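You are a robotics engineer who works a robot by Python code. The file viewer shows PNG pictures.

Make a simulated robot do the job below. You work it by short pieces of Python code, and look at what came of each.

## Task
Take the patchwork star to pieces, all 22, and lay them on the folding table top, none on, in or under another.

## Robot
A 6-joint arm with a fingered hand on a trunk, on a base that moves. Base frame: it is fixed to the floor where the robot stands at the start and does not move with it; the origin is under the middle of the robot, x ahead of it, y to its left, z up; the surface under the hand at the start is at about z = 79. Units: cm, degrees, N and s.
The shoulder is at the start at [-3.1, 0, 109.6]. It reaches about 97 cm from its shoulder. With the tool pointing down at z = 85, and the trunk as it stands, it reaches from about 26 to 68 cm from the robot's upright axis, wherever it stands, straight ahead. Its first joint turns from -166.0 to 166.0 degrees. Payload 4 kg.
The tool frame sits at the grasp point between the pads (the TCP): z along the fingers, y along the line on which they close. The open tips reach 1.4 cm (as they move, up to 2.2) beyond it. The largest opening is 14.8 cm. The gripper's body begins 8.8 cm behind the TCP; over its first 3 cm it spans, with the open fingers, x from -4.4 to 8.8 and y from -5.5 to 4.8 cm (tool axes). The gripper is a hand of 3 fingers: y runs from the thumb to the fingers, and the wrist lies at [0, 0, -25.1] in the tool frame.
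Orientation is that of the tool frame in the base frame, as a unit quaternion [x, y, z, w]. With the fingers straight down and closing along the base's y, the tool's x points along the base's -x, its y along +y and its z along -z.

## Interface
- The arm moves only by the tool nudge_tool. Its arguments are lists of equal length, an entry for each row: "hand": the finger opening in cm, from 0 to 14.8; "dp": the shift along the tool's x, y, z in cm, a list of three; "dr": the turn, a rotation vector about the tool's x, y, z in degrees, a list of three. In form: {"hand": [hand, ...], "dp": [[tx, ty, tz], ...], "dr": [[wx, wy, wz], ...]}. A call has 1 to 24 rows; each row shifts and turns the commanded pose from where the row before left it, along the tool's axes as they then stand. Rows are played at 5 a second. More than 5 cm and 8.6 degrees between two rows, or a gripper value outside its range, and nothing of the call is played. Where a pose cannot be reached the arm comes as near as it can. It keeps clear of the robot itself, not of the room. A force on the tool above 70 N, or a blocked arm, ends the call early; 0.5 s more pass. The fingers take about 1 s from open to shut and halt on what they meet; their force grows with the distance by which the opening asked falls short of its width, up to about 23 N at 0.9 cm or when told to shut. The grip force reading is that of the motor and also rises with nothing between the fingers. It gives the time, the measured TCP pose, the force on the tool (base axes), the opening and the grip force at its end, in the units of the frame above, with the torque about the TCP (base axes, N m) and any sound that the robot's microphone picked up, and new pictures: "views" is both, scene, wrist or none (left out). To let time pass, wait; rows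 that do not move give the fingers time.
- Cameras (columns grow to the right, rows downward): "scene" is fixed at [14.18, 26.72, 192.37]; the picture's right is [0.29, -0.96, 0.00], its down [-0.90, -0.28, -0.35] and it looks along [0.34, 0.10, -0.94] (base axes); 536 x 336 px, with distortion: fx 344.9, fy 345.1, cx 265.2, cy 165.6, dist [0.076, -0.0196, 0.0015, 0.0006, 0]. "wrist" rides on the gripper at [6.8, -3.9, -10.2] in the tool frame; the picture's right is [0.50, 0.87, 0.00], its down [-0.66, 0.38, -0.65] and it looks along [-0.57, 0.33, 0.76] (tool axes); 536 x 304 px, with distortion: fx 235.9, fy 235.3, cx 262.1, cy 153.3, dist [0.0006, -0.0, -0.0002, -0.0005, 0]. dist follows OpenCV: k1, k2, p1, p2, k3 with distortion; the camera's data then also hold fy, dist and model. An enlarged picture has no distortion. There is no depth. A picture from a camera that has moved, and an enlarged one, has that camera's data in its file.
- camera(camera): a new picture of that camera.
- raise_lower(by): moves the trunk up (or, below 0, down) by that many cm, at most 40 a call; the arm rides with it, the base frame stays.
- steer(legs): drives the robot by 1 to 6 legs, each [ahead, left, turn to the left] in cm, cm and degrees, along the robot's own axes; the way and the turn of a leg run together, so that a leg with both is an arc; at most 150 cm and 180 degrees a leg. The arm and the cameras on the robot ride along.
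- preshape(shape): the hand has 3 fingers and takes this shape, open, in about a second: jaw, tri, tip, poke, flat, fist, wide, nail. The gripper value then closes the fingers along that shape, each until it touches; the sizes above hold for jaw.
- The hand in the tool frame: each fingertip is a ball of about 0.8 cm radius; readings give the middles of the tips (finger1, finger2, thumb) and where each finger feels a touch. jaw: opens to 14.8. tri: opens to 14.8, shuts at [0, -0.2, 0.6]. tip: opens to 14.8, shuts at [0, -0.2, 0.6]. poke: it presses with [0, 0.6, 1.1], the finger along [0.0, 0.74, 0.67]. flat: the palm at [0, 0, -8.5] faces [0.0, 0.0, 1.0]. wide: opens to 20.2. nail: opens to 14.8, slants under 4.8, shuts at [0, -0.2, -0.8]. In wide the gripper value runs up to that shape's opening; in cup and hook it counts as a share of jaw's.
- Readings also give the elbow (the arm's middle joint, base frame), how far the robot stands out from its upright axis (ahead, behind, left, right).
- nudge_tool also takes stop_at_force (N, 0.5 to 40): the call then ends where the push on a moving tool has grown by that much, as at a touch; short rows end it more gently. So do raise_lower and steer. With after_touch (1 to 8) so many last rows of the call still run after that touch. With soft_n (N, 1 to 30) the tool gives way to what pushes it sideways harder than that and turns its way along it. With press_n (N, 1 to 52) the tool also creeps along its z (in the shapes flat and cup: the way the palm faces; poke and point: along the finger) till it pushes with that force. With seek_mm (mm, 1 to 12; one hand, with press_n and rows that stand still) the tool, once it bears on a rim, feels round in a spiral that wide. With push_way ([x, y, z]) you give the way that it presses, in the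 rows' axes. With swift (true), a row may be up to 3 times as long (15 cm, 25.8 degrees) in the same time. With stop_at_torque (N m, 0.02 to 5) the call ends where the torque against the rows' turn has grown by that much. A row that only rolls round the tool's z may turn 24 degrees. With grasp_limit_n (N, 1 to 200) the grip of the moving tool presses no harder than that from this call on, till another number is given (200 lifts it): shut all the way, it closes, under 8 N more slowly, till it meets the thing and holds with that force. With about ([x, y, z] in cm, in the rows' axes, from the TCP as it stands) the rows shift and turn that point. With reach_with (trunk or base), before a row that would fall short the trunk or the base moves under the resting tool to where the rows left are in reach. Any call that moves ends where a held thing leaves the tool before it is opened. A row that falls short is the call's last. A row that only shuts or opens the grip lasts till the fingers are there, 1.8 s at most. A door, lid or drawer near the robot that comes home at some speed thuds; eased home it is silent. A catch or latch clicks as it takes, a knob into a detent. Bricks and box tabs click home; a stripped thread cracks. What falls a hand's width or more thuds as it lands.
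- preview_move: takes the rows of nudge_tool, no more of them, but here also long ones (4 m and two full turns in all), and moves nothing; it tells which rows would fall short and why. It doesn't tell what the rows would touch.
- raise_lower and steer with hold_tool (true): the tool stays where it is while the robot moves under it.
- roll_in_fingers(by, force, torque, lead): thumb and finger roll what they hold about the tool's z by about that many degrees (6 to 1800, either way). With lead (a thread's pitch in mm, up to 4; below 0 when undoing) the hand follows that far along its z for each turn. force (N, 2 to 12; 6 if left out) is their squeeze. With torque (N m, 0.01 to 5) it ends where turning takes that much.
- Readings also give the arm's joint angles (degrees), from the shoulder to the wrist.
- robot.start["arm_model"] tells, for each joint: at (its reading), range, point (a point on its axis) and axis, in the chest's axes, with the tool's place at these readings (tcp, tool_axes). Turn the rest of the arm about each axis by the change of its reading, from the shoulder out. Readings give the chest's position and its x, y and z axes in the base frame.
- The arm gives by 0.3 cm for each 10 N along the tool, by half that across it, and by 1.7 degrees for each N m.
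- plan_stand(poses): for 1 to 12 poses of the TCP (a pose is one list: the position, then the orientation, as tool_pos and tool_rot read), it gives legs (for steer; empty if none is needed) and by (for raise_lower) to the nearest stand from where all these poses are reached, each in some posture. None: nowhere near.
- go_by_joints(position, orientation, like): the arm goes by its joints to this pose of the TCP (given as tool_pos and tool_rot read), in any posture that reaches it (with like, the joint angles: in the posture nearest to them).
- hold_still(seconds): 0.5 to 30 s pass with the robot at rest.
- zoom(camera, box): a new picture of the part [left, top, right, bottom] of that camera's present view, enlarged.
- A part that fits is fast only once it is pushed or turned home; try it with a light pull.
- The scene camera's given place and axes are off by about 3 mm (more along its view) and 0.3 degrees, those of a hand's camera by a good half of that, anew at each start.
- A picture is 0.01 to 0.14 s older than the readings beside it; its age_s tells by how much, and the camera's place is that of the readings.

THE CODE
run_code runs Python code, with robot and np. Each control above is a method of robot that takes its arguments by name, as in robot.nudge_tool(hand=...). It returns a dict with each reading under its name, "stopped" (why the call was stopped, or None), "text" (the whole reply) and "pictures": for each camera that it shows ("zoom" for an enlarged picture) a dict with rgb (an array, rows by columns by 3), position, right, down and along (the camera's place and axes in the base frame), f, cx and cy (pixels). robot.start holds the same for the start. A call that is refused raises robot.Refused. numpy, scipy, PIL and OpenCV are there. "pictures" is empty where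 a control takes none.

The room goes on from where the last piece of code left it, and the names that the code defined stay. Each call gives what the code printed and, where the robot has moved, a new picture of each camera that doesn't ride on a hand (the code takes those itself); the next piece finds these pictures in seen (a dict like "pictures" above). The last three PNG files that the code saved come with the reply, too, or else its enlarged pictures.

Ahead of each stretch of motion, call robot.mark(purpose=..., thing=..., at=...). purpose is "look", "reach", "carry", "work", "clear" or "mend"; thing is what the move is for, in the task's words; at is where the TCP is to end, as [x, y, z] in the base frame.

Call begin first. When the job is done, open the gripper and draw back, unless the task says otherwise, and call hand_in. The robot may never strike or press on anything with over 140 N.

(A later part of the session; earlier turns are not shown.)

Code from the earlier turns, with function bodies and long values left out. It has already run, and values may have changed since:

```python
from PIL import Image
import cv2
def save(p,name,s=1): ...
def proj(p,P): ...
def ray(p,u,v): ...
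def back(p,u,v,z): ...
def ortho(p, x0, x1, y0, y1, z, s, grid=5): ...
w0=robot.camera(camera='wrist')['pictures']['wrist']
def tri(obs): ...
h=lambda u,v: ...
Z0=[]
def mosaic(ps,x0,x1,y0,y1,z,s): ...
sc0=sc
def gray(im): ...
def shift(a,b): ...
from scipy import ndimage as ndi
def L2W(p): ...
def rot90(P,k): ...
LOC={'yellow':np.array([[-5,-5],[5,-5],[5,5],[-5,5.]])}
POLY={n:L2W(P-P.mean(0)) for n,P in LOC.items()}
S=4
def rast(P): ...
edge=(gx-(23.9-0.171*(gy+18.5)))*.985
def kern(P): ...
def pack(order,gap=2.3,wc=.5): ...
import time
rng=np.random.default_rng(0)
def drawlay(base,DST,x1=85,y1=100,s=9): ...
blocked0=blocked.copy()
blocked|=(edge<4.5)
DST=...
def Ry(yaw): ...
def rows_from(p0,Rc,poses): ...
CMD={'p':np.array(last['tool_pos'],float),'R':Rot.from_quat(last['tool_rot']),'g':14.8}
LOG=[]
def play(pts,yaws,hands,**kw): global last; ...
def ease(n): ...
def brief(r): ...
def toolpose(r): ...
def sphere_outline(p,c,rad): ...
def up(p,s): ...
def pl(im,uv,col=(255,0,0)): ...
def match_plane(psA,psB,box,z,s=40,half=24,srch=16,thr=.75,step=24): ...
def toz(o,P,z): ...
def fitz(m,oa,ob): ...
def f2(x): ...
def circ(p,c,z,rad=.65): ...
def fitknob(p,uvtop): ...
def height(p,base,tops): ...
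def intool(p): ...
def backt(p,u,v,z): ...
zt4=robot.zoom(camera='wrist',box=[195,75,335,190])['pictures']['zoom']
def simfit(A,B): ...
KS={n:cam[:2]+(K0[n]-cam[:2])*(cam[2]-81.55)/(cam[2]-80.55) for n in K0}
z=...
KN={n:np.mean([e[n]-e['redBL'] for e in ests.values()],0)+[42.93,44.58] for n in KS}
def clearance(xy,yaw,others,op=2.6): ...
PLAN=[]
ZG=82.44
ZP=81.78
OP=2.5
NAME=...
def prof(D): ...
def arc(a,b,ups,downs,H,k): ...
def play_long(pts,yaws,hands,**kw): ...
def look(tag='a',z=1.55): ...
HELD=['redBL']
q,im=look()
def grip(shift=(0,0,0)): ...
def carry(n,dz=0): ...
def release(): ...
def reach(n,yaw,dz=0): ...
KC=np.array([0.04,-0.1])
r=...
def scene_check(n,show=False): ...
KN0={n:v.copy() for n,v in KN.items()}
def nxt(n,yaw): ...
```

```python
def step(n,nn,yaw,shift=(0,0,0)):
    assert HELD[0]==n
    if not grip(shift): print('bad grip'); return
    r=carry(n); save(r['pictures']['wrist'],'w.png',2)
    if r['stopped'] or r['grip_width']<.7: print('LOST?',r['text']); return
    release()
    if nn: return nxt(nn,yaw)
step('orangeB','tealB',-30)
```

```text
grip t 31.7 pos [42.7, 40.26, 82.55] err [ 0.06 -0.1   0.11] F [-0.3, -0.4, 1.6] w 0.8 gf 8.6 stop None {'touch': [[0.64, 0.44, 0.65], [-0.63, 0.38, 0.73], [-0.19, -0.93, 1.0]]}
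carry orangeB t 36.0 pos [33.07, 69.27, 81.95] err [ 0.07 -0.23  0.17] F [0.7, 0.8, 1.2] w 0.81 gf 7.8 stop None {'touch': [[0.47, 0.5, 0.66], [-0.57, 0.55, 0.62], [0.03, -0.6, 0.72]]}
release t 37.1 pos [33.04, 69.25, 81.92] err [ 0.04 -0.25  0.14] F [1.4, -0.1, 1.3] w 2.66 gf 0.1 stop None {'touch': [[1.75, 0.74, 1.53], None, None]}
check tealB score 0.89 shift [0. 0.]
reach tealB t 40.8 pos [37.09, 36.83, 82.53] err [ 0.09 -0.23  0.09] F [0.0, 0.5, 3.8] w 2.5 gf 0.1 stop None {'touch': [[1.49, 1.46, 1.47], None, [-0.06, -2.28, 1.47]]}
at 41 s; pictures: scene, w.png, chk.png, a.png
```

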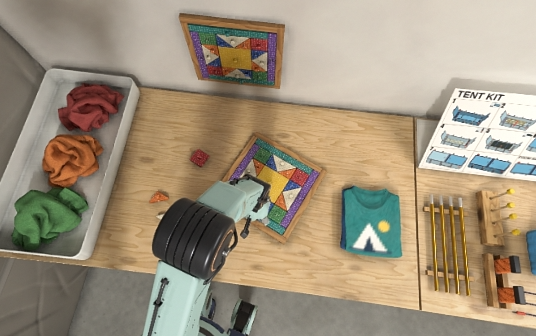

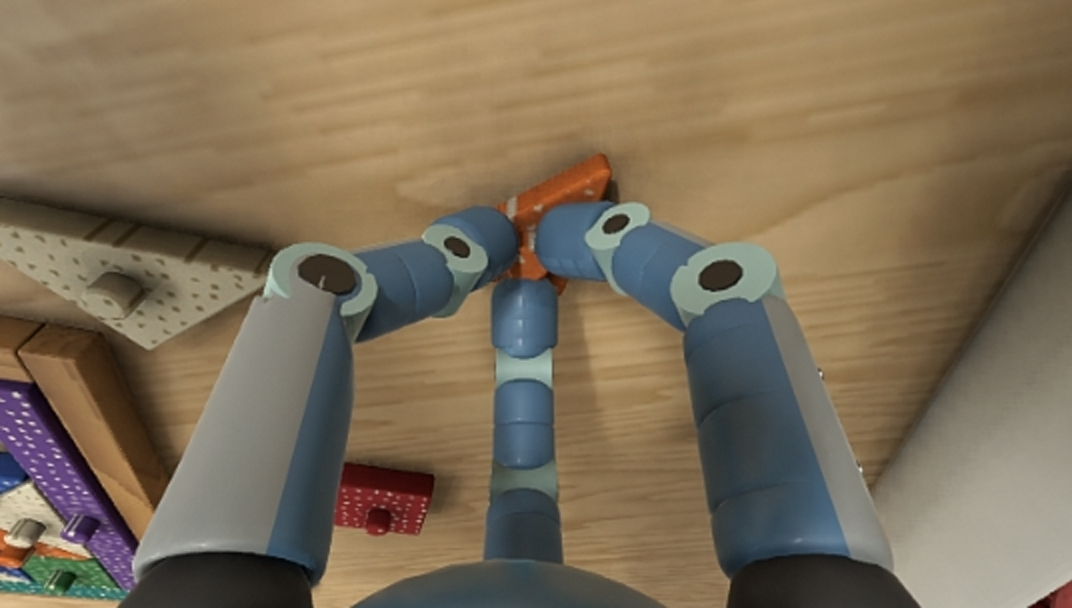

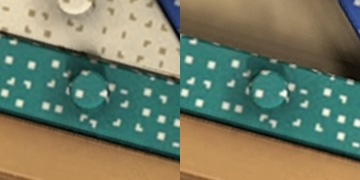

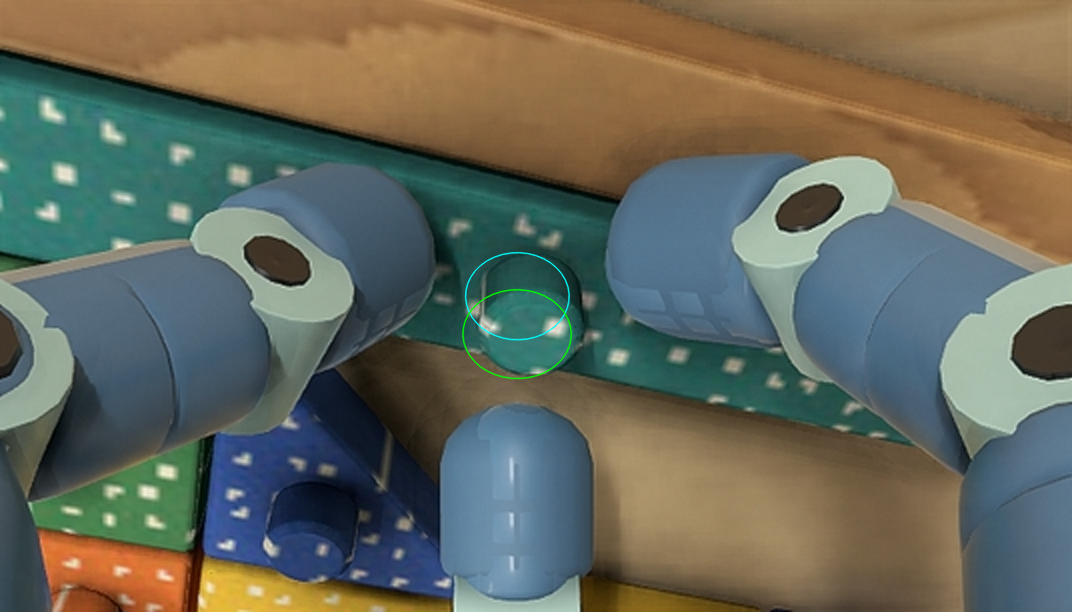

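```python
def grip(shift=(0,0,0)):
    p=CMD['p']+np.array(shift,float); k=2 if np.any(shift) else 1
    r=play([p]*k,[CMD['yaw']]*k,[0]*k,grasp_limit_n=8)
    print('grip',end=' '); brief(r)
    return .55<r['grip_width']<1.45 and r['stopped'] is None
def nxt(n,yaw):
    mx,sh=scene_check(n)
    if mx>.75:
        if np.linalg.norm(sh)>.8: print('NOT going'); return False
        KN[n]=KN0[n]+(sh if np.linalg.norm(sh)>.07 else 0)
    elif not OCC: print('NOT going'); return False
    reach(n,yaw); q,im=look(); Image.fromarray(im).save('a.png'); return True
def step(n,nn,yaw,shift=(0,0,0),occ=False):
    global OCC; OCC=occ
    assert HELD[0]==n
    if not grip(shift): print('bad grip'); return
    r=carry(n); save(r['pictures']['wrist'],'w.png',2)
    if r['stopped'] or r['grip_width']<.55: print('LOST?',r['text']); return
    release()
    if nn: return nxt(nn,yaw)
step('tealB','yellow',-30,shift=(0,.13,0),occ=True)
```

```text
grip t 41.7 pos [36.91, 36.98, 82.52] err [-0.09 -0.21  0.08] F [-0.7, 0.0, 5.3] w 0.69 gf 2.2 stop None {'touch': [[0.85, 0.48, 1.24], [-0.72, 0.7, 1.11], [-0.03, -0.95, 1.08]]}
carry tealB t 44.6 pos [29.02, 38.18, 81.95] err [-0.02 -0.19  0.17] F [0.1, -0.8, 4.2] w 0.81 gf 8.2 stop None {'touch': [[0.44, 0.41, 0.73], [-0.59, 0.45, 0.72], [0.03, -0.7, 0.71]]}
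release t 46.3 pos [29.02, 38.18, 81.95] err [-0.02 -0.19  0.17] F [0.3, -0.3, 0.9] w 2.57 gf 0.1 stop None {'touch': [None, None, [-0.15, -2.23, 1.49]]}
check yellow score 0.95 shift [0.03 0.  ]
reach yellow t 49.5 pos [48.26, 35.3, 82.56] err [ 0.05 -0.09  0.12] F [0.3, 1.1, 1.5] w 2.5 gf 0.0 stop None {'touch': [None, [-1.76, 0.86, 1.48], None]}
at 49 s; pictures: scene, w.png, chk.png, a.png
```

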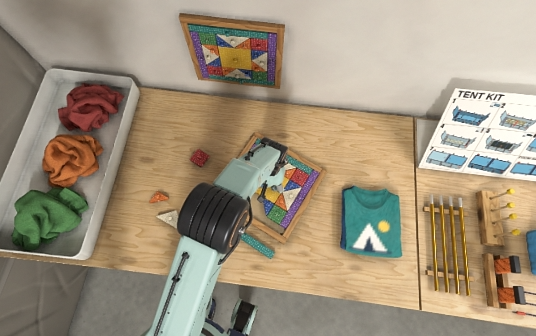

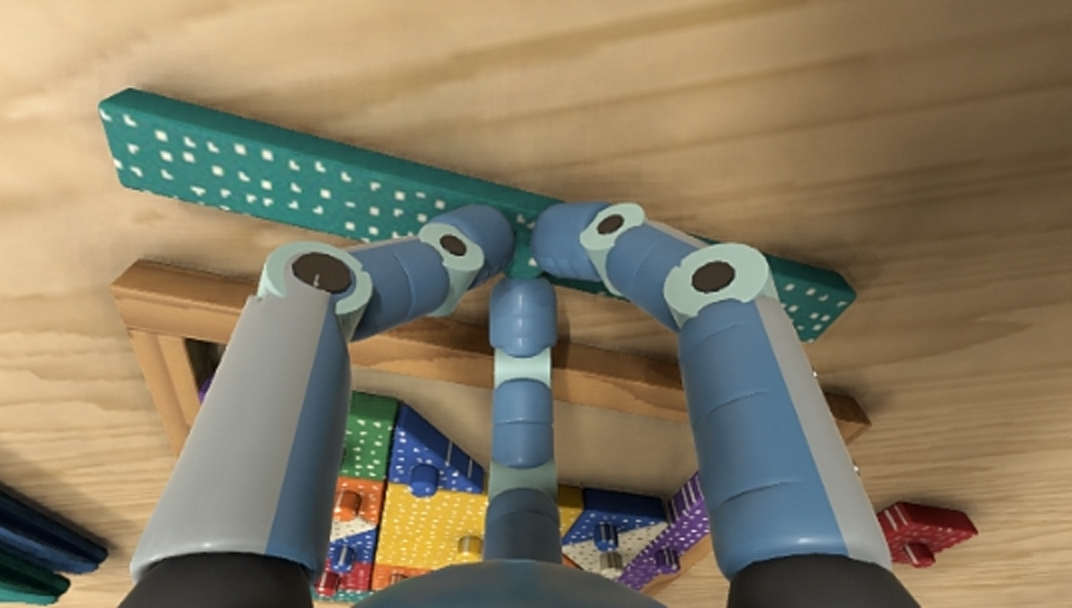

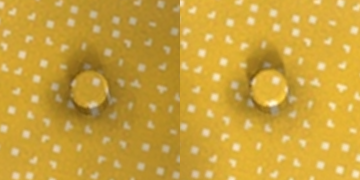

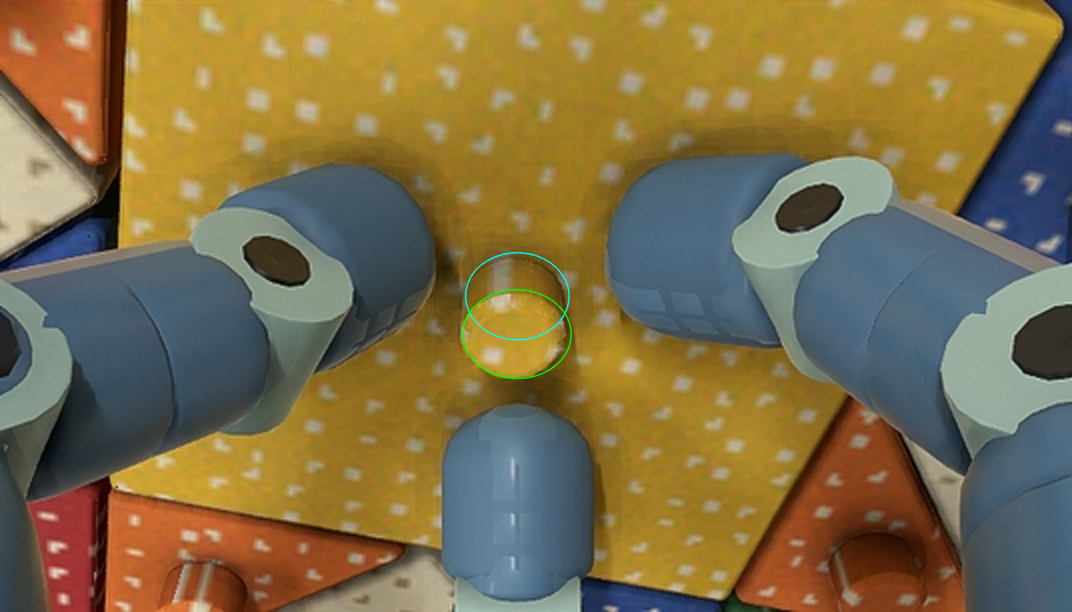

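```python
step('yellow','tealT',-30,shift=(0,-.02,-.02))
```

```text
grip t 50.4 pos [48.2, 35.37, 82.61] err [-0.01  0.    0.19] F [-0.1, 0.2, 2.7] w 0.85 gf 3.9 stop None {'touch': [[0.7, 0.35, 1.19], [-0.95, 0.54, 1.15], [-0.01, -0.73, 0.67]]}
carry yellow t 54.9 pos [55.2, 70.89, 81.92] err [-0.05 -0.11  0.14] F [0.1, -0.9, 1.7] w 0.8 gf 8.0 stop None {'touch': [[0.47, 0.47, 0.57], [-0.59, 0.42, 0.59], [0.07, -0.61, 0.74]]}
release t 56.2 pos [55.15, 70.81, 81.85] err [-0.1  -0.19  0.07] F [-0.3, -0.9, -0.4] w 3.07 gf 8.1 stop None {}
check tealT score 0.93 shift [0. 0.]
reach tealT t 60.0 pos [59.62, 33.5, 82.55] err [ 0.09 -0.25  0.11] F [0.1, 0.5, 2.4] w 2.56 gf 0.0 stop None {'touch': [[1.75, 0.9, 1.43], None, None]}
at 60 s; pictures: scene, w.png, chk.png, a.png
```

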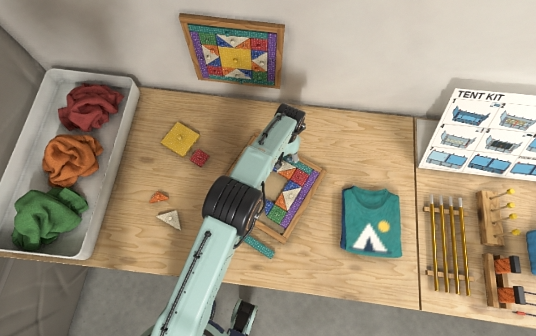

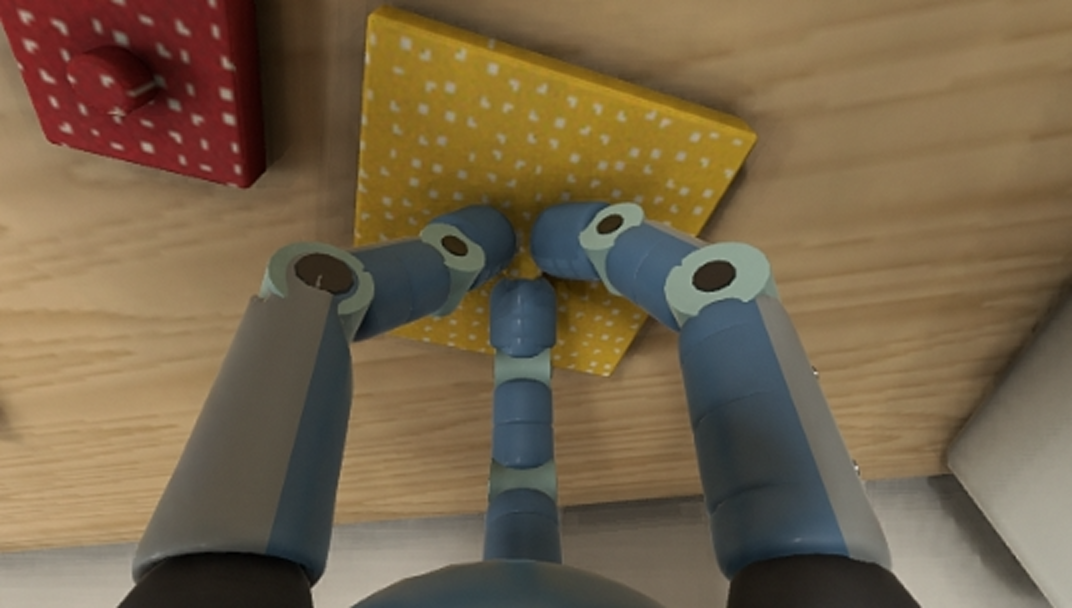

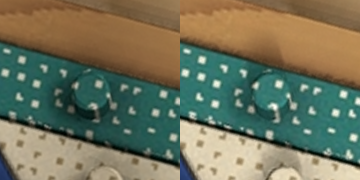

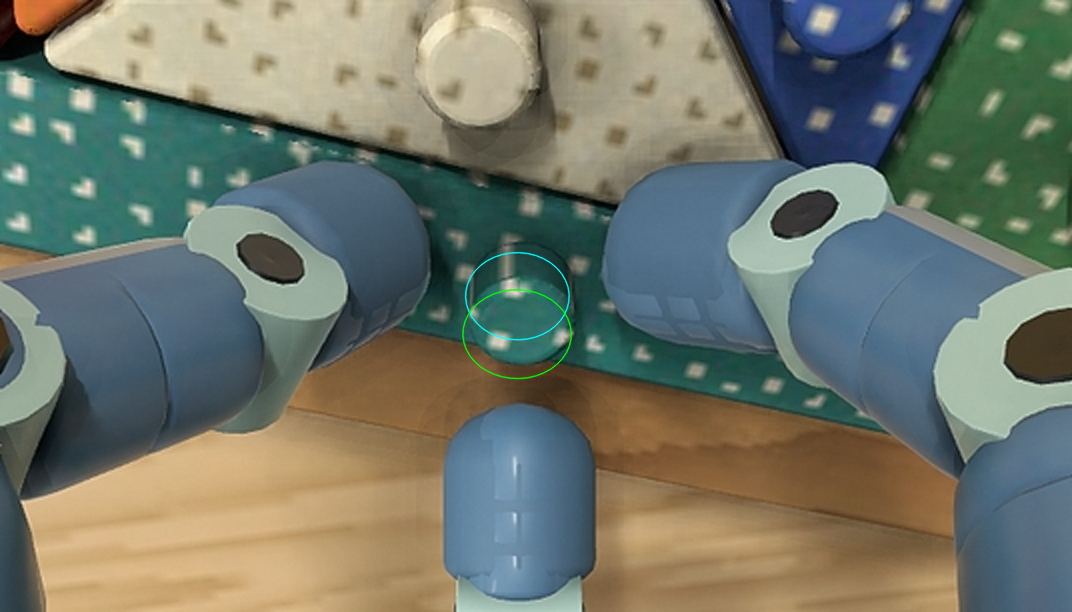

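```python
step('tealT','blueR',-30,shift=(-.16,.05,0))
```

```text
grip t 61.0 pos [59.43, 33.57, 82.74] err [ 0.06 -0.23  0.3 ] F [-0.8, 0.3, 4.9] w 0.75 gf 5.1 stop None {'touch': [[0.87, 0.54, 1.38], [-0.68, 0.86, 1.22], [0.05, -0.75, 0.85]]}
carry tealT t 65.4 pos [26.65, 49.91, 82.52] err [-0.1  -0.09  0.74] F [-0.9, -0.4, 21.4] w 1.11 gf 8.0 stop None {'touch': [[0.73, 0.45, 0.91], [-0.57, 0.62, 1.0], [0.2, -0.95, 1.03]]}
release t 67.4 pos [26.75, 49.91, 82.56] err [ 0.   -0.09  0.78] F [0.3, -0.2, 0.5] w 2.7 gf 0.0 stop None {'touch': [[1.42, 1.39, 1.42], None, None]}
check blueR score 0.96 shift [0. 0.]
reach blueR t 71.1 pos [49.8, 27.99, 82.58] err [ 0.03 -0.13  0.14] F [0.5, -0.4, 0.0] w 2.64 gf 0.0 stop None {}
at 71 s; pictures: scene, w.png, chk.png, a.png
```

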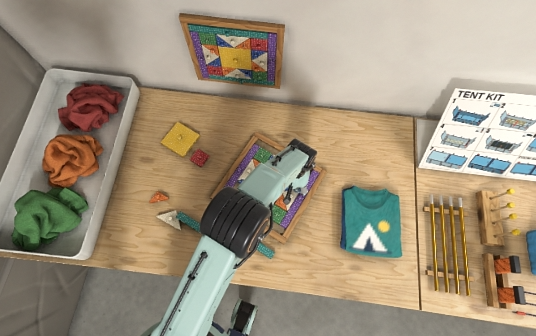

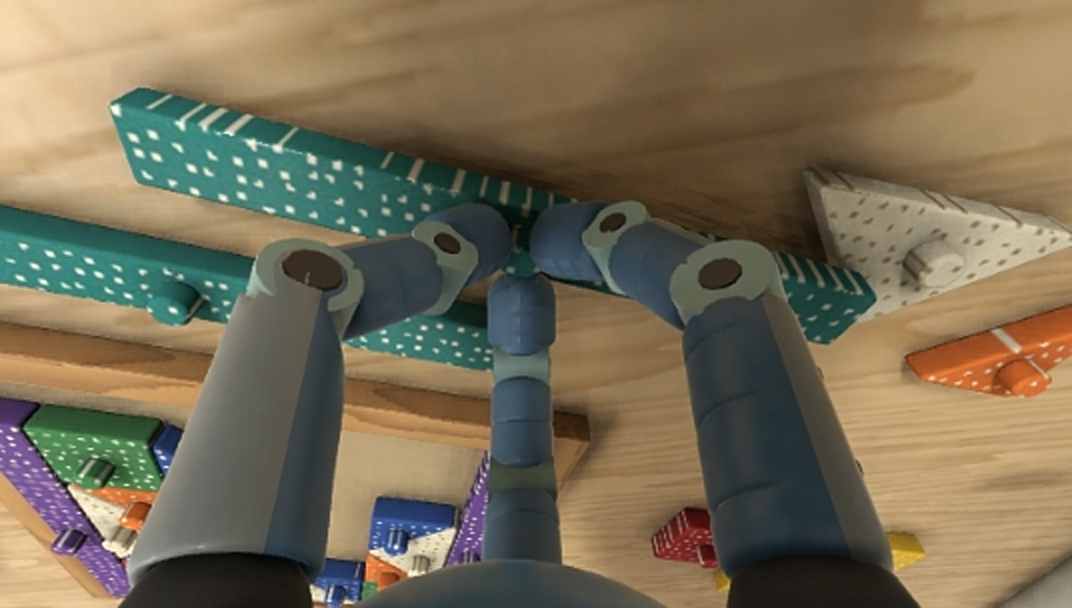

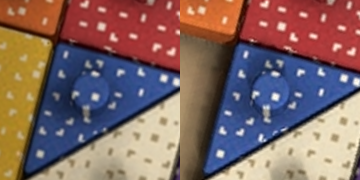

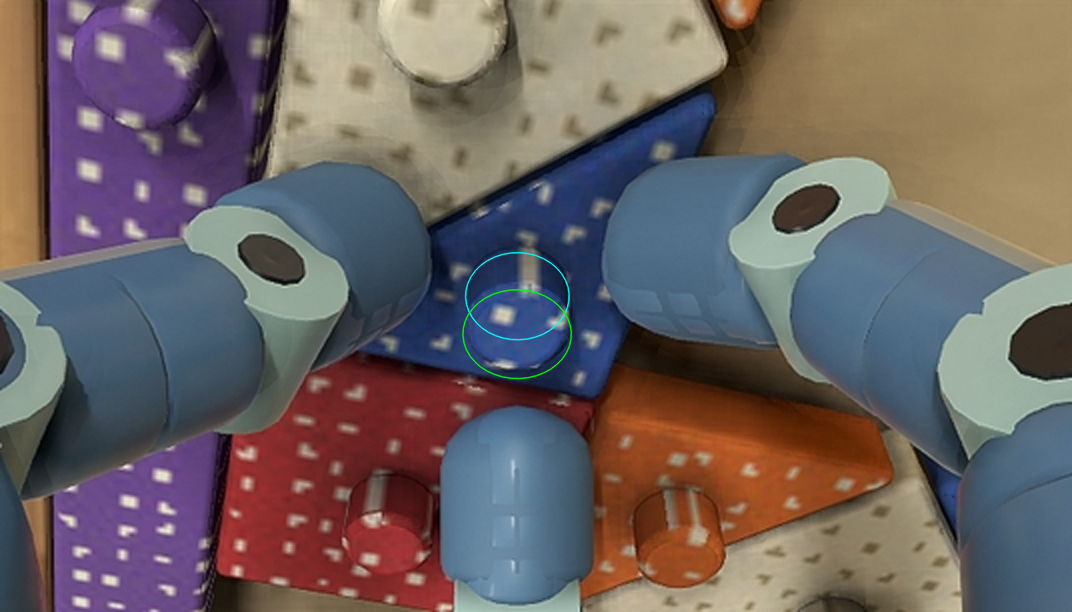

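```python
def overlay(x0=10,x1=70,y0=30,y1=90,s=17,z=80.2,names=None):
    ps=[]
    cs=proj(sc0,np.array([[x,y,z] for x in (x0,x1) for y in (y0,y1)])); lo=cs.min(0);hi=cs.max(0)
    for u in np.arange(max(lo[0],0),hi[0],130):
        for v in np.arange(max(lo[1],0),min(hi[1],330),80):
            u_=min(u,536-150);v_=min(v,336-94)
            ps.append(robot.zoom(camera='scene',box=[int(u_),int(v_),int(u_)+150,int(v_)+94])['pictures']['zoom'])
    ps=[dict(p,position=p['position']+SOFF) for p in ps]
    im=mosaic(ps,x0,x1,y0,y1,z,s)
    for n,d in DST.items():
        if names is not None and n not in names: continue
        P=POLY[n]+d; pl(im,np.stack([(y1-P[:,1])*s,(x1-P[:,0])*s],1),(0,0,255)); cv2.putText(im,n,(int((y1-d[1])*s)-20,int((x1-d[0])*s)),0,.4,(0,0,0),1)
    for x in range(int(np.ceil(x0/5)*5),int(x1),5): cv2.putText(im,'-%d'%x,(0,int((x1-x)*s)+4),0,.4,(255,0,0),1)
    for y in range(int(np.ceil(y0/5)*5),int(y1),5): cv2.putText(im,'|%d'%y,(int((y1-y)*s),12),0,.4,(255,0,0),1)
    return im
SOFF=np.array([*(KN0['yellow']-KS['yellow']),0]); print(SOFF)
Image.fromarray(overlay()).save('o.png')
print(POLY['whiteB']+DST['whiteB'],POLY['tealT']+DST['tealT'])
for t in LOG[-4:]: print(t.split('\n')[1:5], [l for l in t.split('\n') if 'sound' in l or 'heard' in l])
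```

```text
[-0.10725235 -0.33380145  0.        ]
[[31.8613989  52.34162599]
 [34.41585648 62.00985987]
 [37.97274463 55.89851414]] [[28.41523554 61.19607032]
 [22.66770599 39.44254408]
 [25.08476446 38.80392968]
 [30.83229401 60.55745592]]
['tool_pos: [59.43, 33.57, 82.74]', 'tool_rot: [0.258, 0.966, 0.001, 0.0]', 'ft_force: [-0.8, 0.3, 4.9]', 'wrist_torque: [0.05, 0.02, 0.03]'] []
['tool_pos: [26.65, 49.91, 82.52]', 'tool_rot: [0.258, 0.966, 0.003, 0.001]', 'ft_force: [-0.9, -0.4, 21.4]', 'wrist_torque: [0.01, 0.0, -0.01]'] []
['tool_pos: [26.75, 49.91, 82.56]', 'tool_rot: [0.258, 0.966, 0.002, 0.0]', 'ft_force: [0.3, -0.2, 0.5]', 'mean force: [-0.18, -0.04, 0.73]'] []
['tool_pos: [49.8, 27.99, 82.58]', 'tool_rot: [0.258, 0.966, 0.001, 0.0]', 'ft_force: [0.5, -0.4, 0.0]', 'wrist_torque: [0.02, 0.0, -0.02]'] []
at 71 s; pictures: o.png
```

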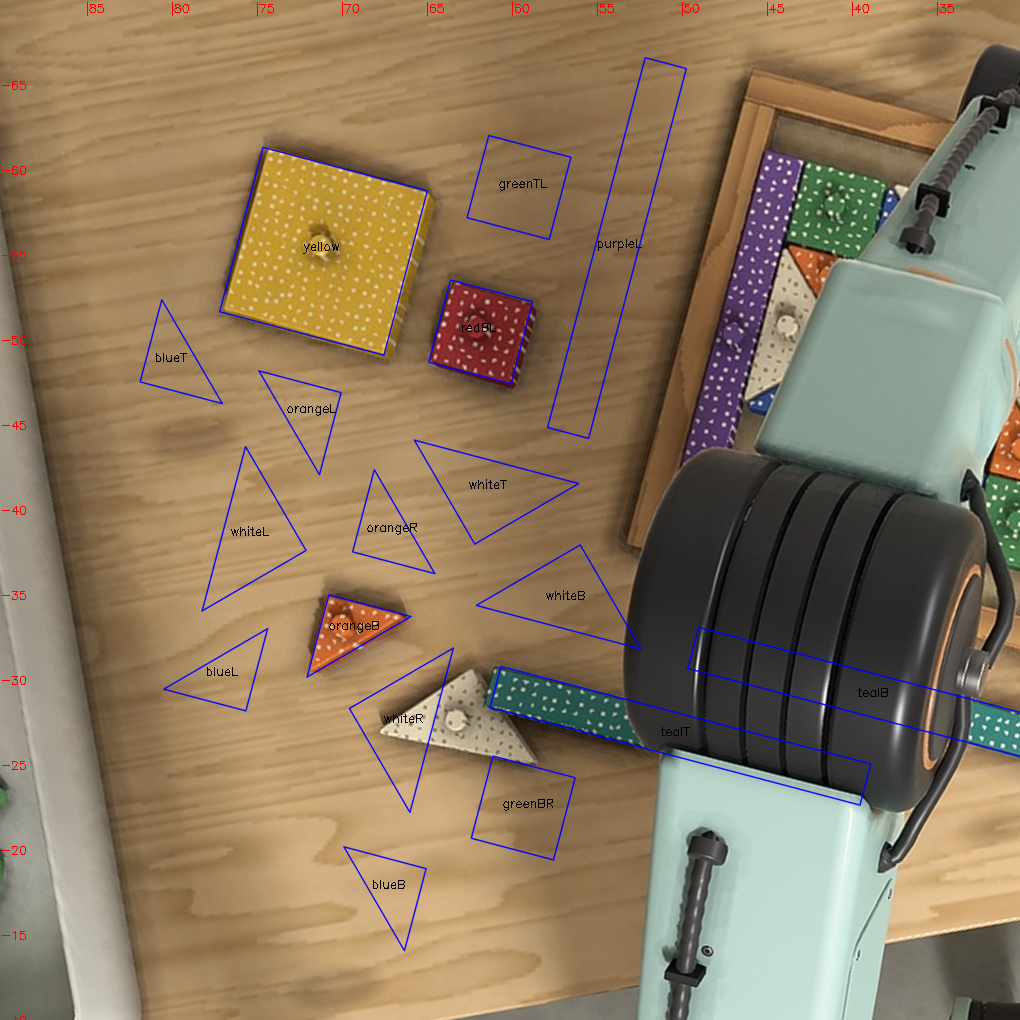

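```python
import os,glob
fs=sorted(glob.glob('*scene*.png')); print(fs)
ims=[]
for f in fs[-8:]:
    im=np.array(Image.open(f).convert('RGB'))[130:270,120:290]; im=cv2.resize(im,None,fx=2,fy=2,interpolation=cv2.INTER_CUBIC); cv2.putText(im,f,(3,14),0,.5,(255,0,0),1); ims.append(im)
Image.fromarray(np.vstack([np.hstack(ims[:4]),np.hstack(ims[4:])])).save('a.png')
z=robot.zoom(camera='scene',box=[140,190,230,246])['pictures']['zoom']; save(z,'b.png',2)
keys=set(['t','tool_pos','tool_rot','ft_force','wrist_torque','grip_width','grasp_force','shape','fingertips','touch','joint angles','elbow',"joints allow a turn about the tool's z of",'trunk travel left (down, up)','robot x, y, heading','stands out','chest position','chest axes','mean force'])
for t in LOG:
    ex=[l for l in t.split('\n') if l.split(':')[0] not in keys]
    if ex: print(t.split('\n')[0],ex)
```

```text
[]
Traceback (most recent call last):
  File "code35", line 6, in <module>
    Image.fromarray(np.vstack([np.hstack(ims[:4]),np.hstack(ims[4:])])).save('a.png')
                               ~~~~~~~~~^^^^^^^^^
ValueError: need at least one array to concatenate
at 71 s; pictures: none, as the robot has not moved
```

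```python
z=robot.zoom(camera='scene',box=[140,190,230,246])['pictures']['zoom']; save(z,'b.png',2)
keys=set(['t','tool_pos','tool_rot','ft_force','wrist_torque','grip_width','grasp_force','shape','fingertips','touch','joint angles','elbow',"joints allow a turn about the tool's z of",'trunk travel left (down, up)','robot x, y, heading','stands out','chest position','chest axes','mean force'])
for t in LOG:
    ex=[l for l in t.split('\n') if l.split(':')[0] not in keys]
    if ex: print(t.split('\n')[0],ex)
```

```text
t: 10.6 ["stopped in row 5: the force on the tool changed by as much as was asked; the commanded pose now lies on the row's line, as far along as the tool got"]
t: 17.6 ["stopped in row 7: the force on the tool changed by as much as was asked; the commanded pose now lies on the row's line, as far along as the tool got"]
at 71 s; pictures: b.png
```

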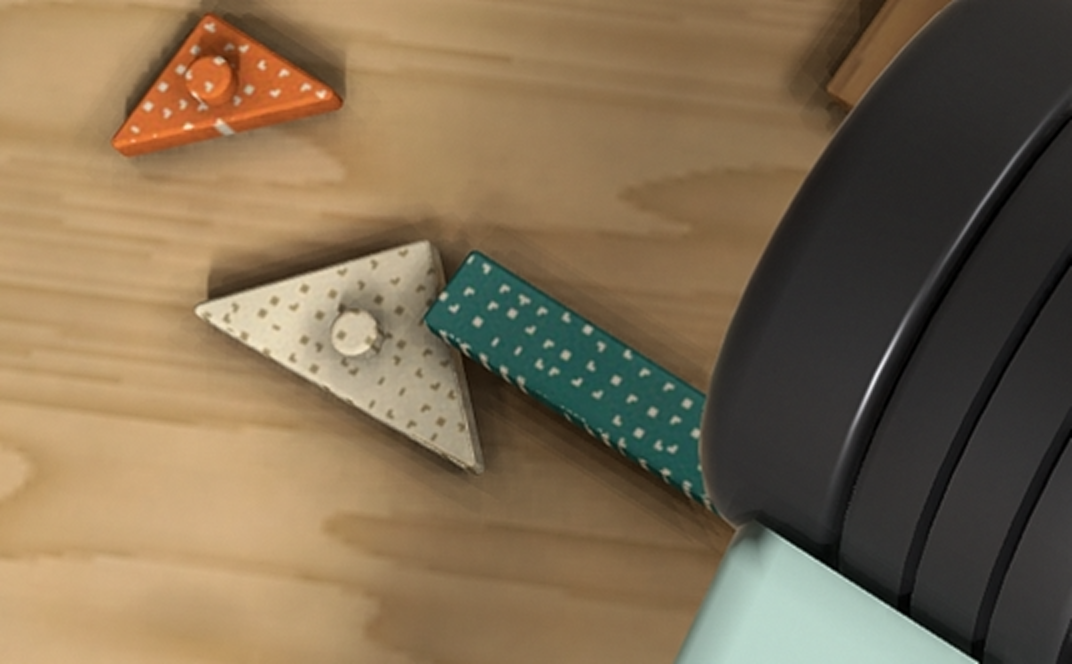

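```python
zs_=dict(z,position=z['position']+SOFF)
wk_=back(zs_,*h(354,332),81.1); print('white knob',wk_,[back(zs_,*h(*p),80.2).round(1) for p in [(195,311),(430,240),(478,473)]])
DST['whiteB']=wk_[:2].copy()
OLDT=DST['tealT'].copy(); DST['tealT']=OLDT+L2W([4.6,0])
fixed=['redBL','yellow','orangeB','whiteB','tealB','tealT','blueR','purpleL','purpleR','redTR','orangeT']
DSTold={k:v.copy() for k,v in DST.items()}
def setblock(G):
    global blocked
    blocked=blocked0|(edge<4.5)
    for n in fixed: blocked=blocked|(ndi.distance_transform_edt(~rast(POLY[n]+DST[n]))/S<G)
GAP=2.5; setblock(GAP)
order=[n for n in LOC if n not in fixed]; best,D2=pack(order,GAP); t0=time.time()
while time.time()-t0<45:
    o=list(order)
    for _ in range(1 if best<1e8 else 10):
        i,j=rng.integers(0,len(o),2); o.insert(j,o.pop(i))
    c,d=pack(o,GAP)
    if c<=best: best,D2,order=c,d,o
print(best); DST.update(D2)
Image.fromarray(overlay(10,70,-10,90,11)).save('o.png')
for n in list(D2)+['tealT']:
    yw=dict(PLAN)[n]
    dp,dr=rows_from(CMD['p'],CMD['R'],[([*CMD['p'][:2],87],Ry(yw)),([*DST[n],87],Ry(yw)),([*DST[n],81.8],Ry(yw))])
    print(n,DST[n].round(1),robot.preview_move(hand=[2.5]*3,dp=dp,dr=dr)['text'].split('\n')[0])
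```

```text
white knob [27.55710361 62.87701872 81.1       ] [array([26.9, 67.6, 80.2]), array([30.7, 62.1, 80.2]), array([25.1, 58.4, 80.2])]
354.29220851319496
whiteT [41.  60.2] every row is in reach
orangeL [58.5 58.8] every row is in reach
orangeR [38.8 66.2] every row is in reach
greenBR [20.2 62.2] every row is in reach
blueB [45.2 70.8] every row is in reach
blueT [40.2 73.8] every row is in reach
whiteL [46.5 79.8] every row is in reach
blueL [35. 58.] every row is in reach
whiteR [19.5 69.8] every row is in reach
greenTL [33.8 76.5] every row is in reach
tealT [25.6 45.6] every row is in reach
at 71 s; pictures: scene, o.png
```

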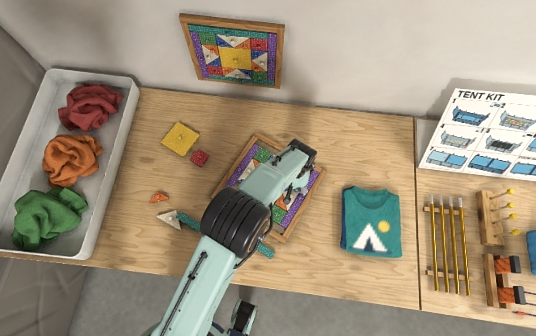

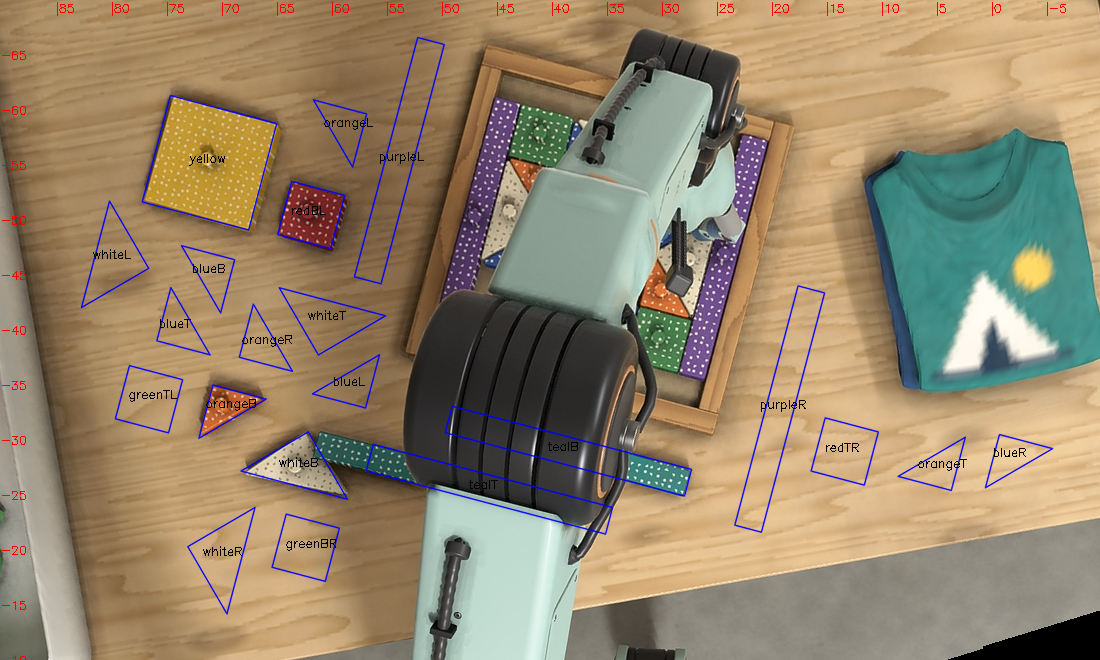

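```python
sun,e_=tri([(sc0,385,227),(w0,260,55)]); print('shirt top',sun,e_)
HS=max(87.2,sun[2]+.4+2.7+2)
def carry(n,dz=0,H=87.2,purpose='carry'):
    robot.mark(purpose=purpose,thing=NAME[n[:3]],at=[*[round(float(v),1) for v in DST[n]],ZP])
    pts,fr=arc(CMD['p'],[*DST[n],ZP+dz],[.35,1.1,2.1,3.1],[1.7,.85,.3,0],H,1.6)
    r=play_long(pts,[CMD['yaw']]*len(pts),[0]*len(pts),views='wrist')
    print('carry',n,end=' '); brief(r); return r
def put(n,shift=(0,0,0),H=87.2):
    assert HELD[0]==n
    if not grip(shift): print('bad grip'); return False
    r=carry(n,H=H); save(r['pictures']['wrist'],'w.png',2)
    if r['stopped'] or r['grip_width']<.5 or r['ft_force'][2]>8: print('CHECK',r['text']); return False
    release(); return True
if put('blueR',(-.06,0,-.08),HS):
    Image.fromarray(overlay(15,50,30,75,24,names=['tealT','tealB','whiteB'])).save('o.png')
```

```text
shirt top [45.04978732 -3.54173712 81.83512489] [0.06, 0.06]
grip t 72.6 pos [49.65, 27.97, 82.53] err [-0.06 -0.15  0.17] F [-1.2, -0.2, 0.9] w 0.97 gf 8.0 stop None {'touch': [[0.46, 0.43, 0.62], [-0.63, 0.41, 0.69], [-0.04, -0.76, 0.72]]}
carry blueR t 77.1 pos [28.39, -2.19, 81.83] err [-0.11 -0.19  0.05] F [-0.7, 0.5, 2.1] w 0.98 gf 7.7 stop None {'touch': [[0.62, 0.46, 0.77], [-0.65, 0.43, 0.62], [0.05, -0.6, 0.74]]}
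release t 78.4 pos [28.39, -2.2, 81.79] err [-0.11 -0.2   0.01] F [0.0, 0.3, 2.0] w 2.8 gf 0.0 stop None {'touch': [[1.91, 0.92, 1.36], None, None]}
at 78 s; pictures: scene, w.png, o.png
```

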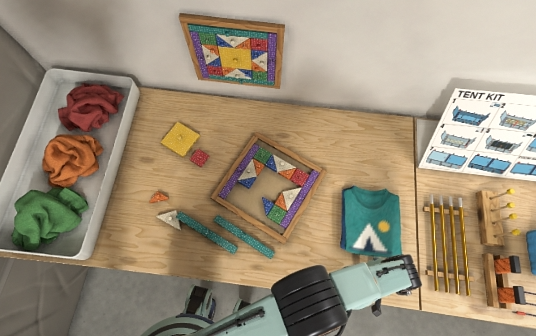

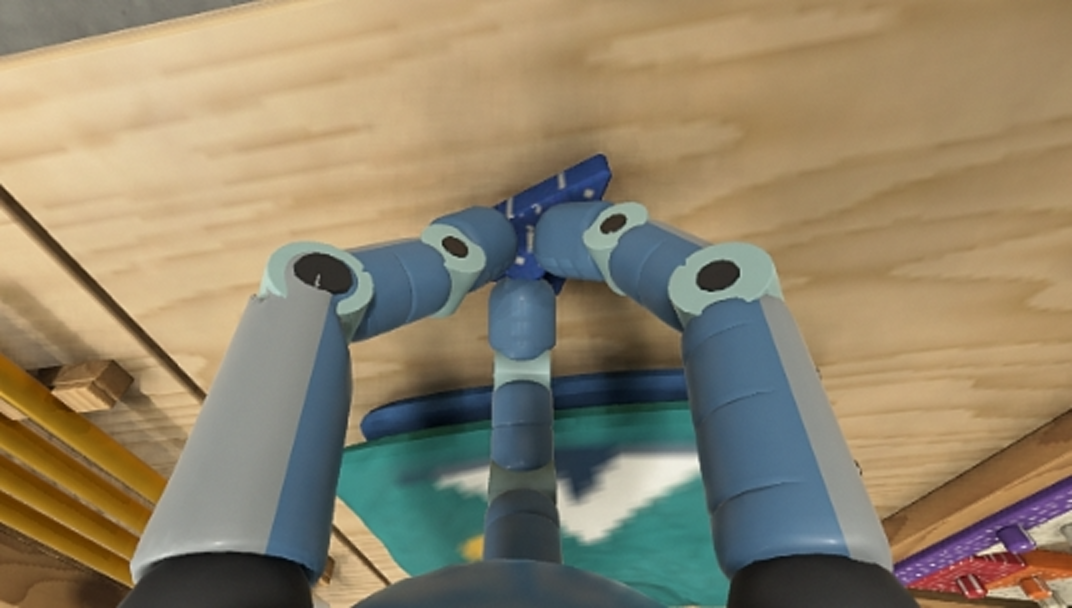

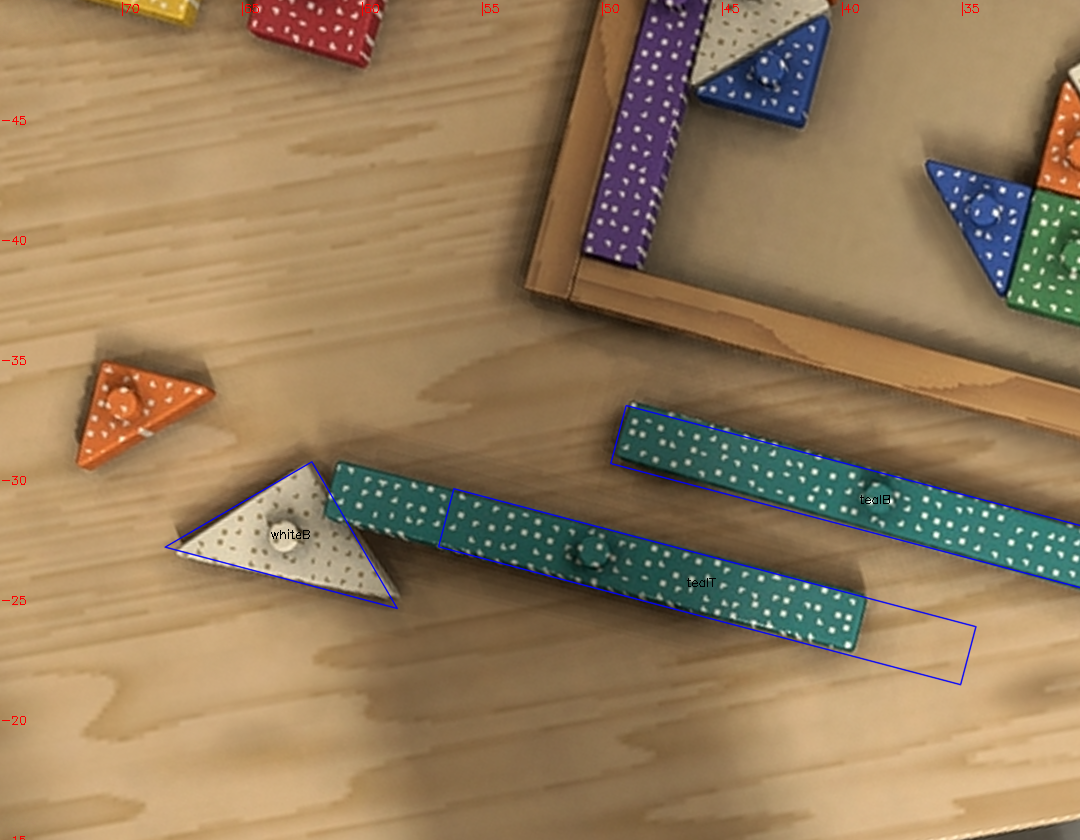

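```python
OCC=False
for n,_ in PLAN[6:]: scene_check(n)
nxt('redTR',-30)
```

```text
check redTR score 0.98 shift [0.03 0.  ]
check orangeT score 0.94 shift [0. 0.]
check purpleL score 0.88 shift [-0.03  0.  ]
check whiteL score 0.70 shift [0.03 0.  ]
check blueL score 0.92 shift [0. 0.]
check blueT score 0.96 shift [0. 0.]
check greenTL score 0.91 shift [0. 0.]
check orangeL score 0.84 shift [0.   0.03]
check whiteT score 0.92 shift [0. 0.]
check orangeR score 0.82 shift [0. 0.]
check greenBR score 0.85 shift [0. 0.]
check blueB score 0.96 shift [0. 0.]
check whiteR score 0.94 shift [0. 0.]
check purpleR score 0.99 shift [0. 0.]
check redTR score 0.98 shift [0.03 0.  ]
reach redTR t 82.4 pos [53.4, 25.88, 82.63] err [-0.05 -0.32  0.19] F [0.6, -0.6, 0.9] w 2.54 gf 0.0 stop None {'touch': [[1.74, 0.91, 1.46], None, None]}
at 82 s; pictures: scene, chk.png, a.png
```

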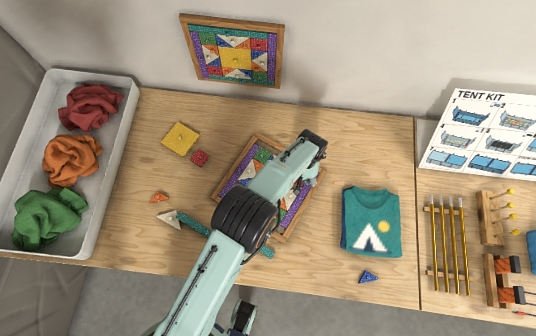

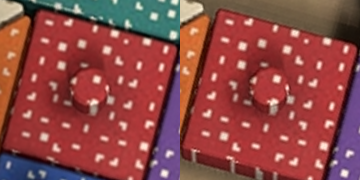

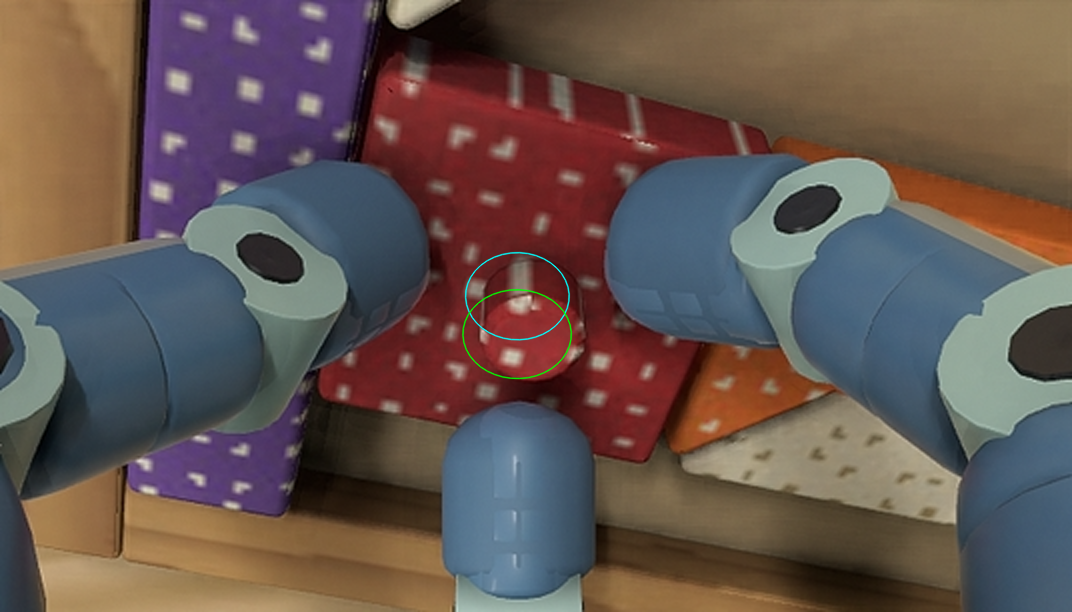

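```python
def spot_free(n):
    d=DST[n]; P=POLY[n]+d; uv=proj(sc0,[*d,79])
    u=int(np.clip(uv[0]-70,0,536-140)); v=int(np.clip(uv[1]-44,0,336-88))
    z=robot.zoom(camera='scene',box=[u,v,u+140,v+88])['pictures']['zoom']; z=dict(z,position=z['position']+SOFF)
    s=8; x0,x1,y0,y1=d[0]-14,d[0]+14,d[1]-14,d[1]+14
    im=cv2.GaussianBlur(mosaic([z],x0,x1,y0,y1,80.0,s).astype(np.float32),(0,0),1.5)+1e-3
    m=np.zeros(im.shape[:2],np.uint8); cv2.fillPoly(m,[np.round(np.stack([(y1-P[:,1])*s,(x1-P[:,0])*s],1)).astype(np.int32)],1)
    m=(ndi.distance_transform_edt(m==0)<1.0*s)&(im.sum(2)>5)
    rg=im[...,0]/im[...,1]; bg=im[...,2]/im[...,1]
    bad=~((rg>1.1)&(rg<1.5)&(bg>.47)&(bg<.8))&m
    f=bad.sum()/s**2; print('spot',n,'not-wood cm2 %.1f'%f); return f<.3
def step(n,nn,yaw,shift=(0,0,0),occ=False,H=87.2,force=False):
    global OCC; OCC=occ
    if not spot_free(n) and not force: print('spot not seen free'); return
    if put(n,shift,H) and nn:
        spot_free(nn); return nxt(nn,yaw)
step('redTR','orangeT',-30,shift=(.04,.16,-.04))
```

```text
spot redTR not-wood cm2 0.0
grip t 83.3 pos [53.47, 26.08, 82.59] err [-0.02 -0.28  0.19] F [0.5, 0.6, 4.5] w 0.61 gf 4.3 stop None {'touch': [[0.75, 0.49, 1.31], [-0.86, 0.46, 1.05], [-0.01, -0.65, 0.66]]}
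carry redTR t 87.2 pos [28.88, 13.09, 81.79] err [-0.12 -0.16  0.01] F [0.5, 0.3, 6.0] w 0.98 gf 8.0 stop None {'touch': [[0.64, 0.34, 0.78], [-0.73, 0.41, 0.87], [0.01, -0.66, 0.53]]}
release t 88.9 pos [29.02, 13.06, 81.92] err [ 0.02 -0.19  0.14] F [-0.1, 0.4, 0.6] w 2.49 gf 0.1 stop None {'touch': [None, [-1.44, 1.2, 1.5], [-0.04, -2.18, 1.45]]}
spot orangeT not-wood cm2 7.5
check orangeT score 0.90 shift [0. 0.]
reach orangeT t 92.4 pos [54.03, 30.1, 82.55] err [ 0.18 -0.35  0.11] F [-0.3, 0.0, 0.3] w 2.49 gf 0.1 stop None {'touch': [None, [-1.54, 1.05, 1.45], None]}
at 92 s; pictures: scene, w.png, chk.png, a.png
```

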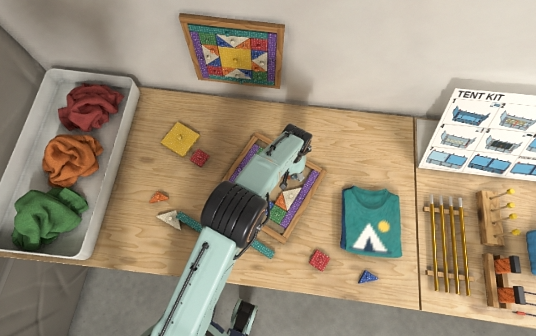

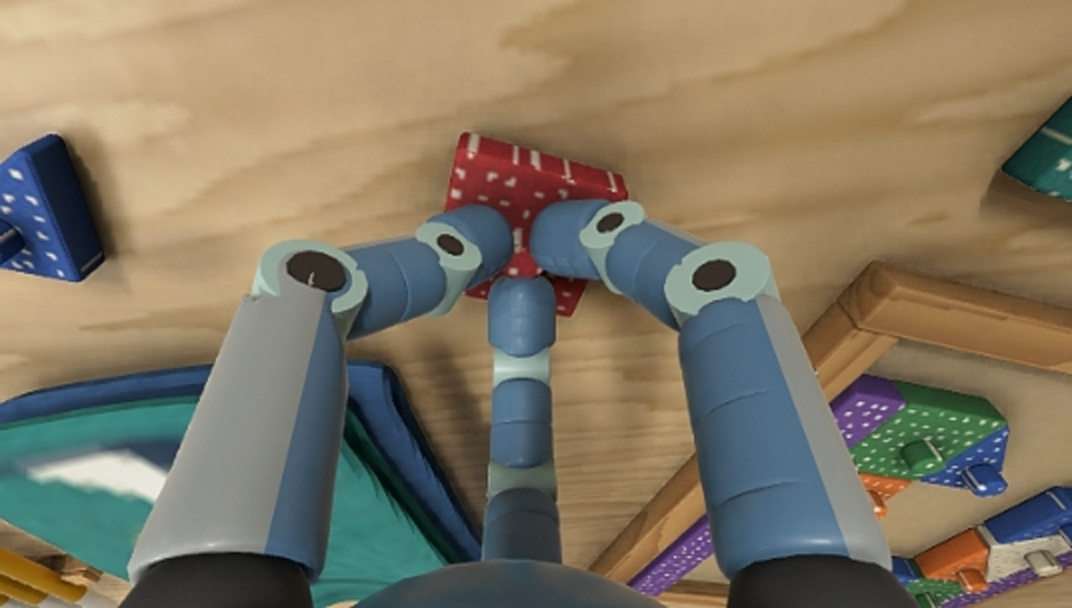

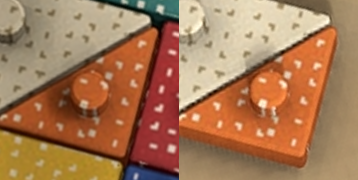

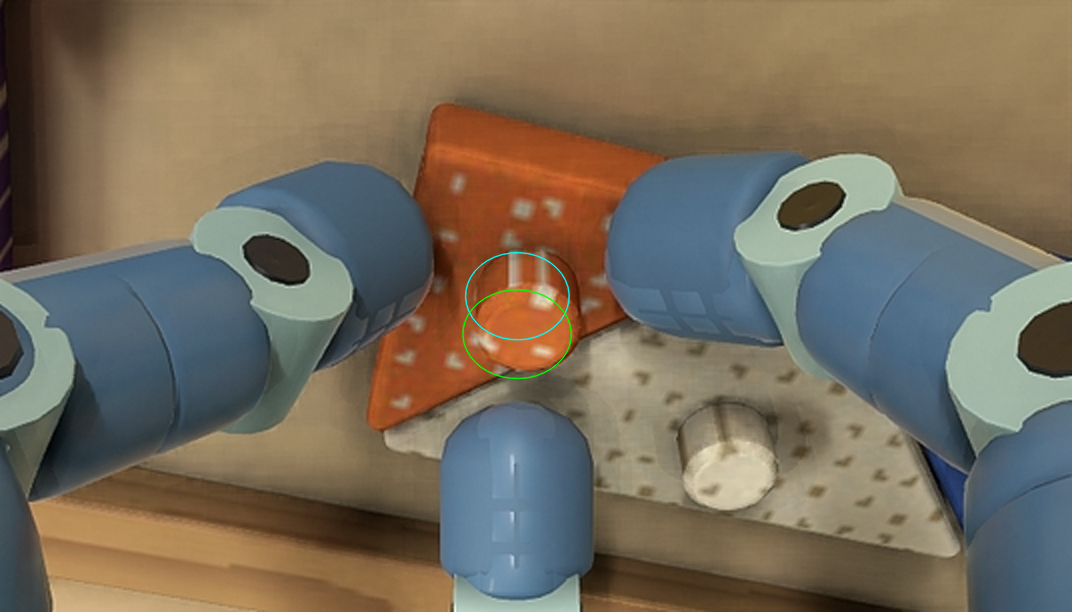

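```python
ZP=81.83
step('orangeT','purpleL',-40,shift=(-.05,.12,-.04))
```

```text
spot orangeT not-wood cm2 0.0
grip t 93.3 pos [53.82, 30.32, 82.45] err [ 0.02 -0.25  0.05] F [-0.8, 0.7, 3.4] w 1.18 gf 3.3 stop None {'touch': [[1.03, 0.58, 1.29], [-0.98, 0.38, 1.14], [0.49, -1.49, 1.49]]}
carry orangeT t 97.8 pos [27.42, 4.5, 81.98] err [-0.08 -0.25  0.15] F [0.3, -0.1, 0.4] w 1.01 gf 8.3 stop None {'touch': [[0.5, 0.53, 0.58], [-0.59, 0.53, 0.57], [0.04, -0.5, 0.71]]}
release t 98.9 pos [27.42, 4.49, 81.98] err [-0.08 -0.26  0.15] F [0.3, -0.3, 0.7] w 2.75 gf 0.1 stop None {'touch': [[1.48, 1.01, 1.5], None, None]}
spot purpleL not-wood cm2 0.0
check purpleL score 0.84 shift [-0.03  0.  ]
reach purpleL t 103.4 pos [49.76, 46.39, 82.43] err [-0.16 -0.21 -0.01] F [-0.4, -1.0, 0.8] w 2.67 gf 0.1 stop None {'touch': [None, [-1.68, 0.8, 1.43], [-0.05, -2.19, 1.49]]}
at 103 s; pictures: scene, w.png, chk.png, a.png
```

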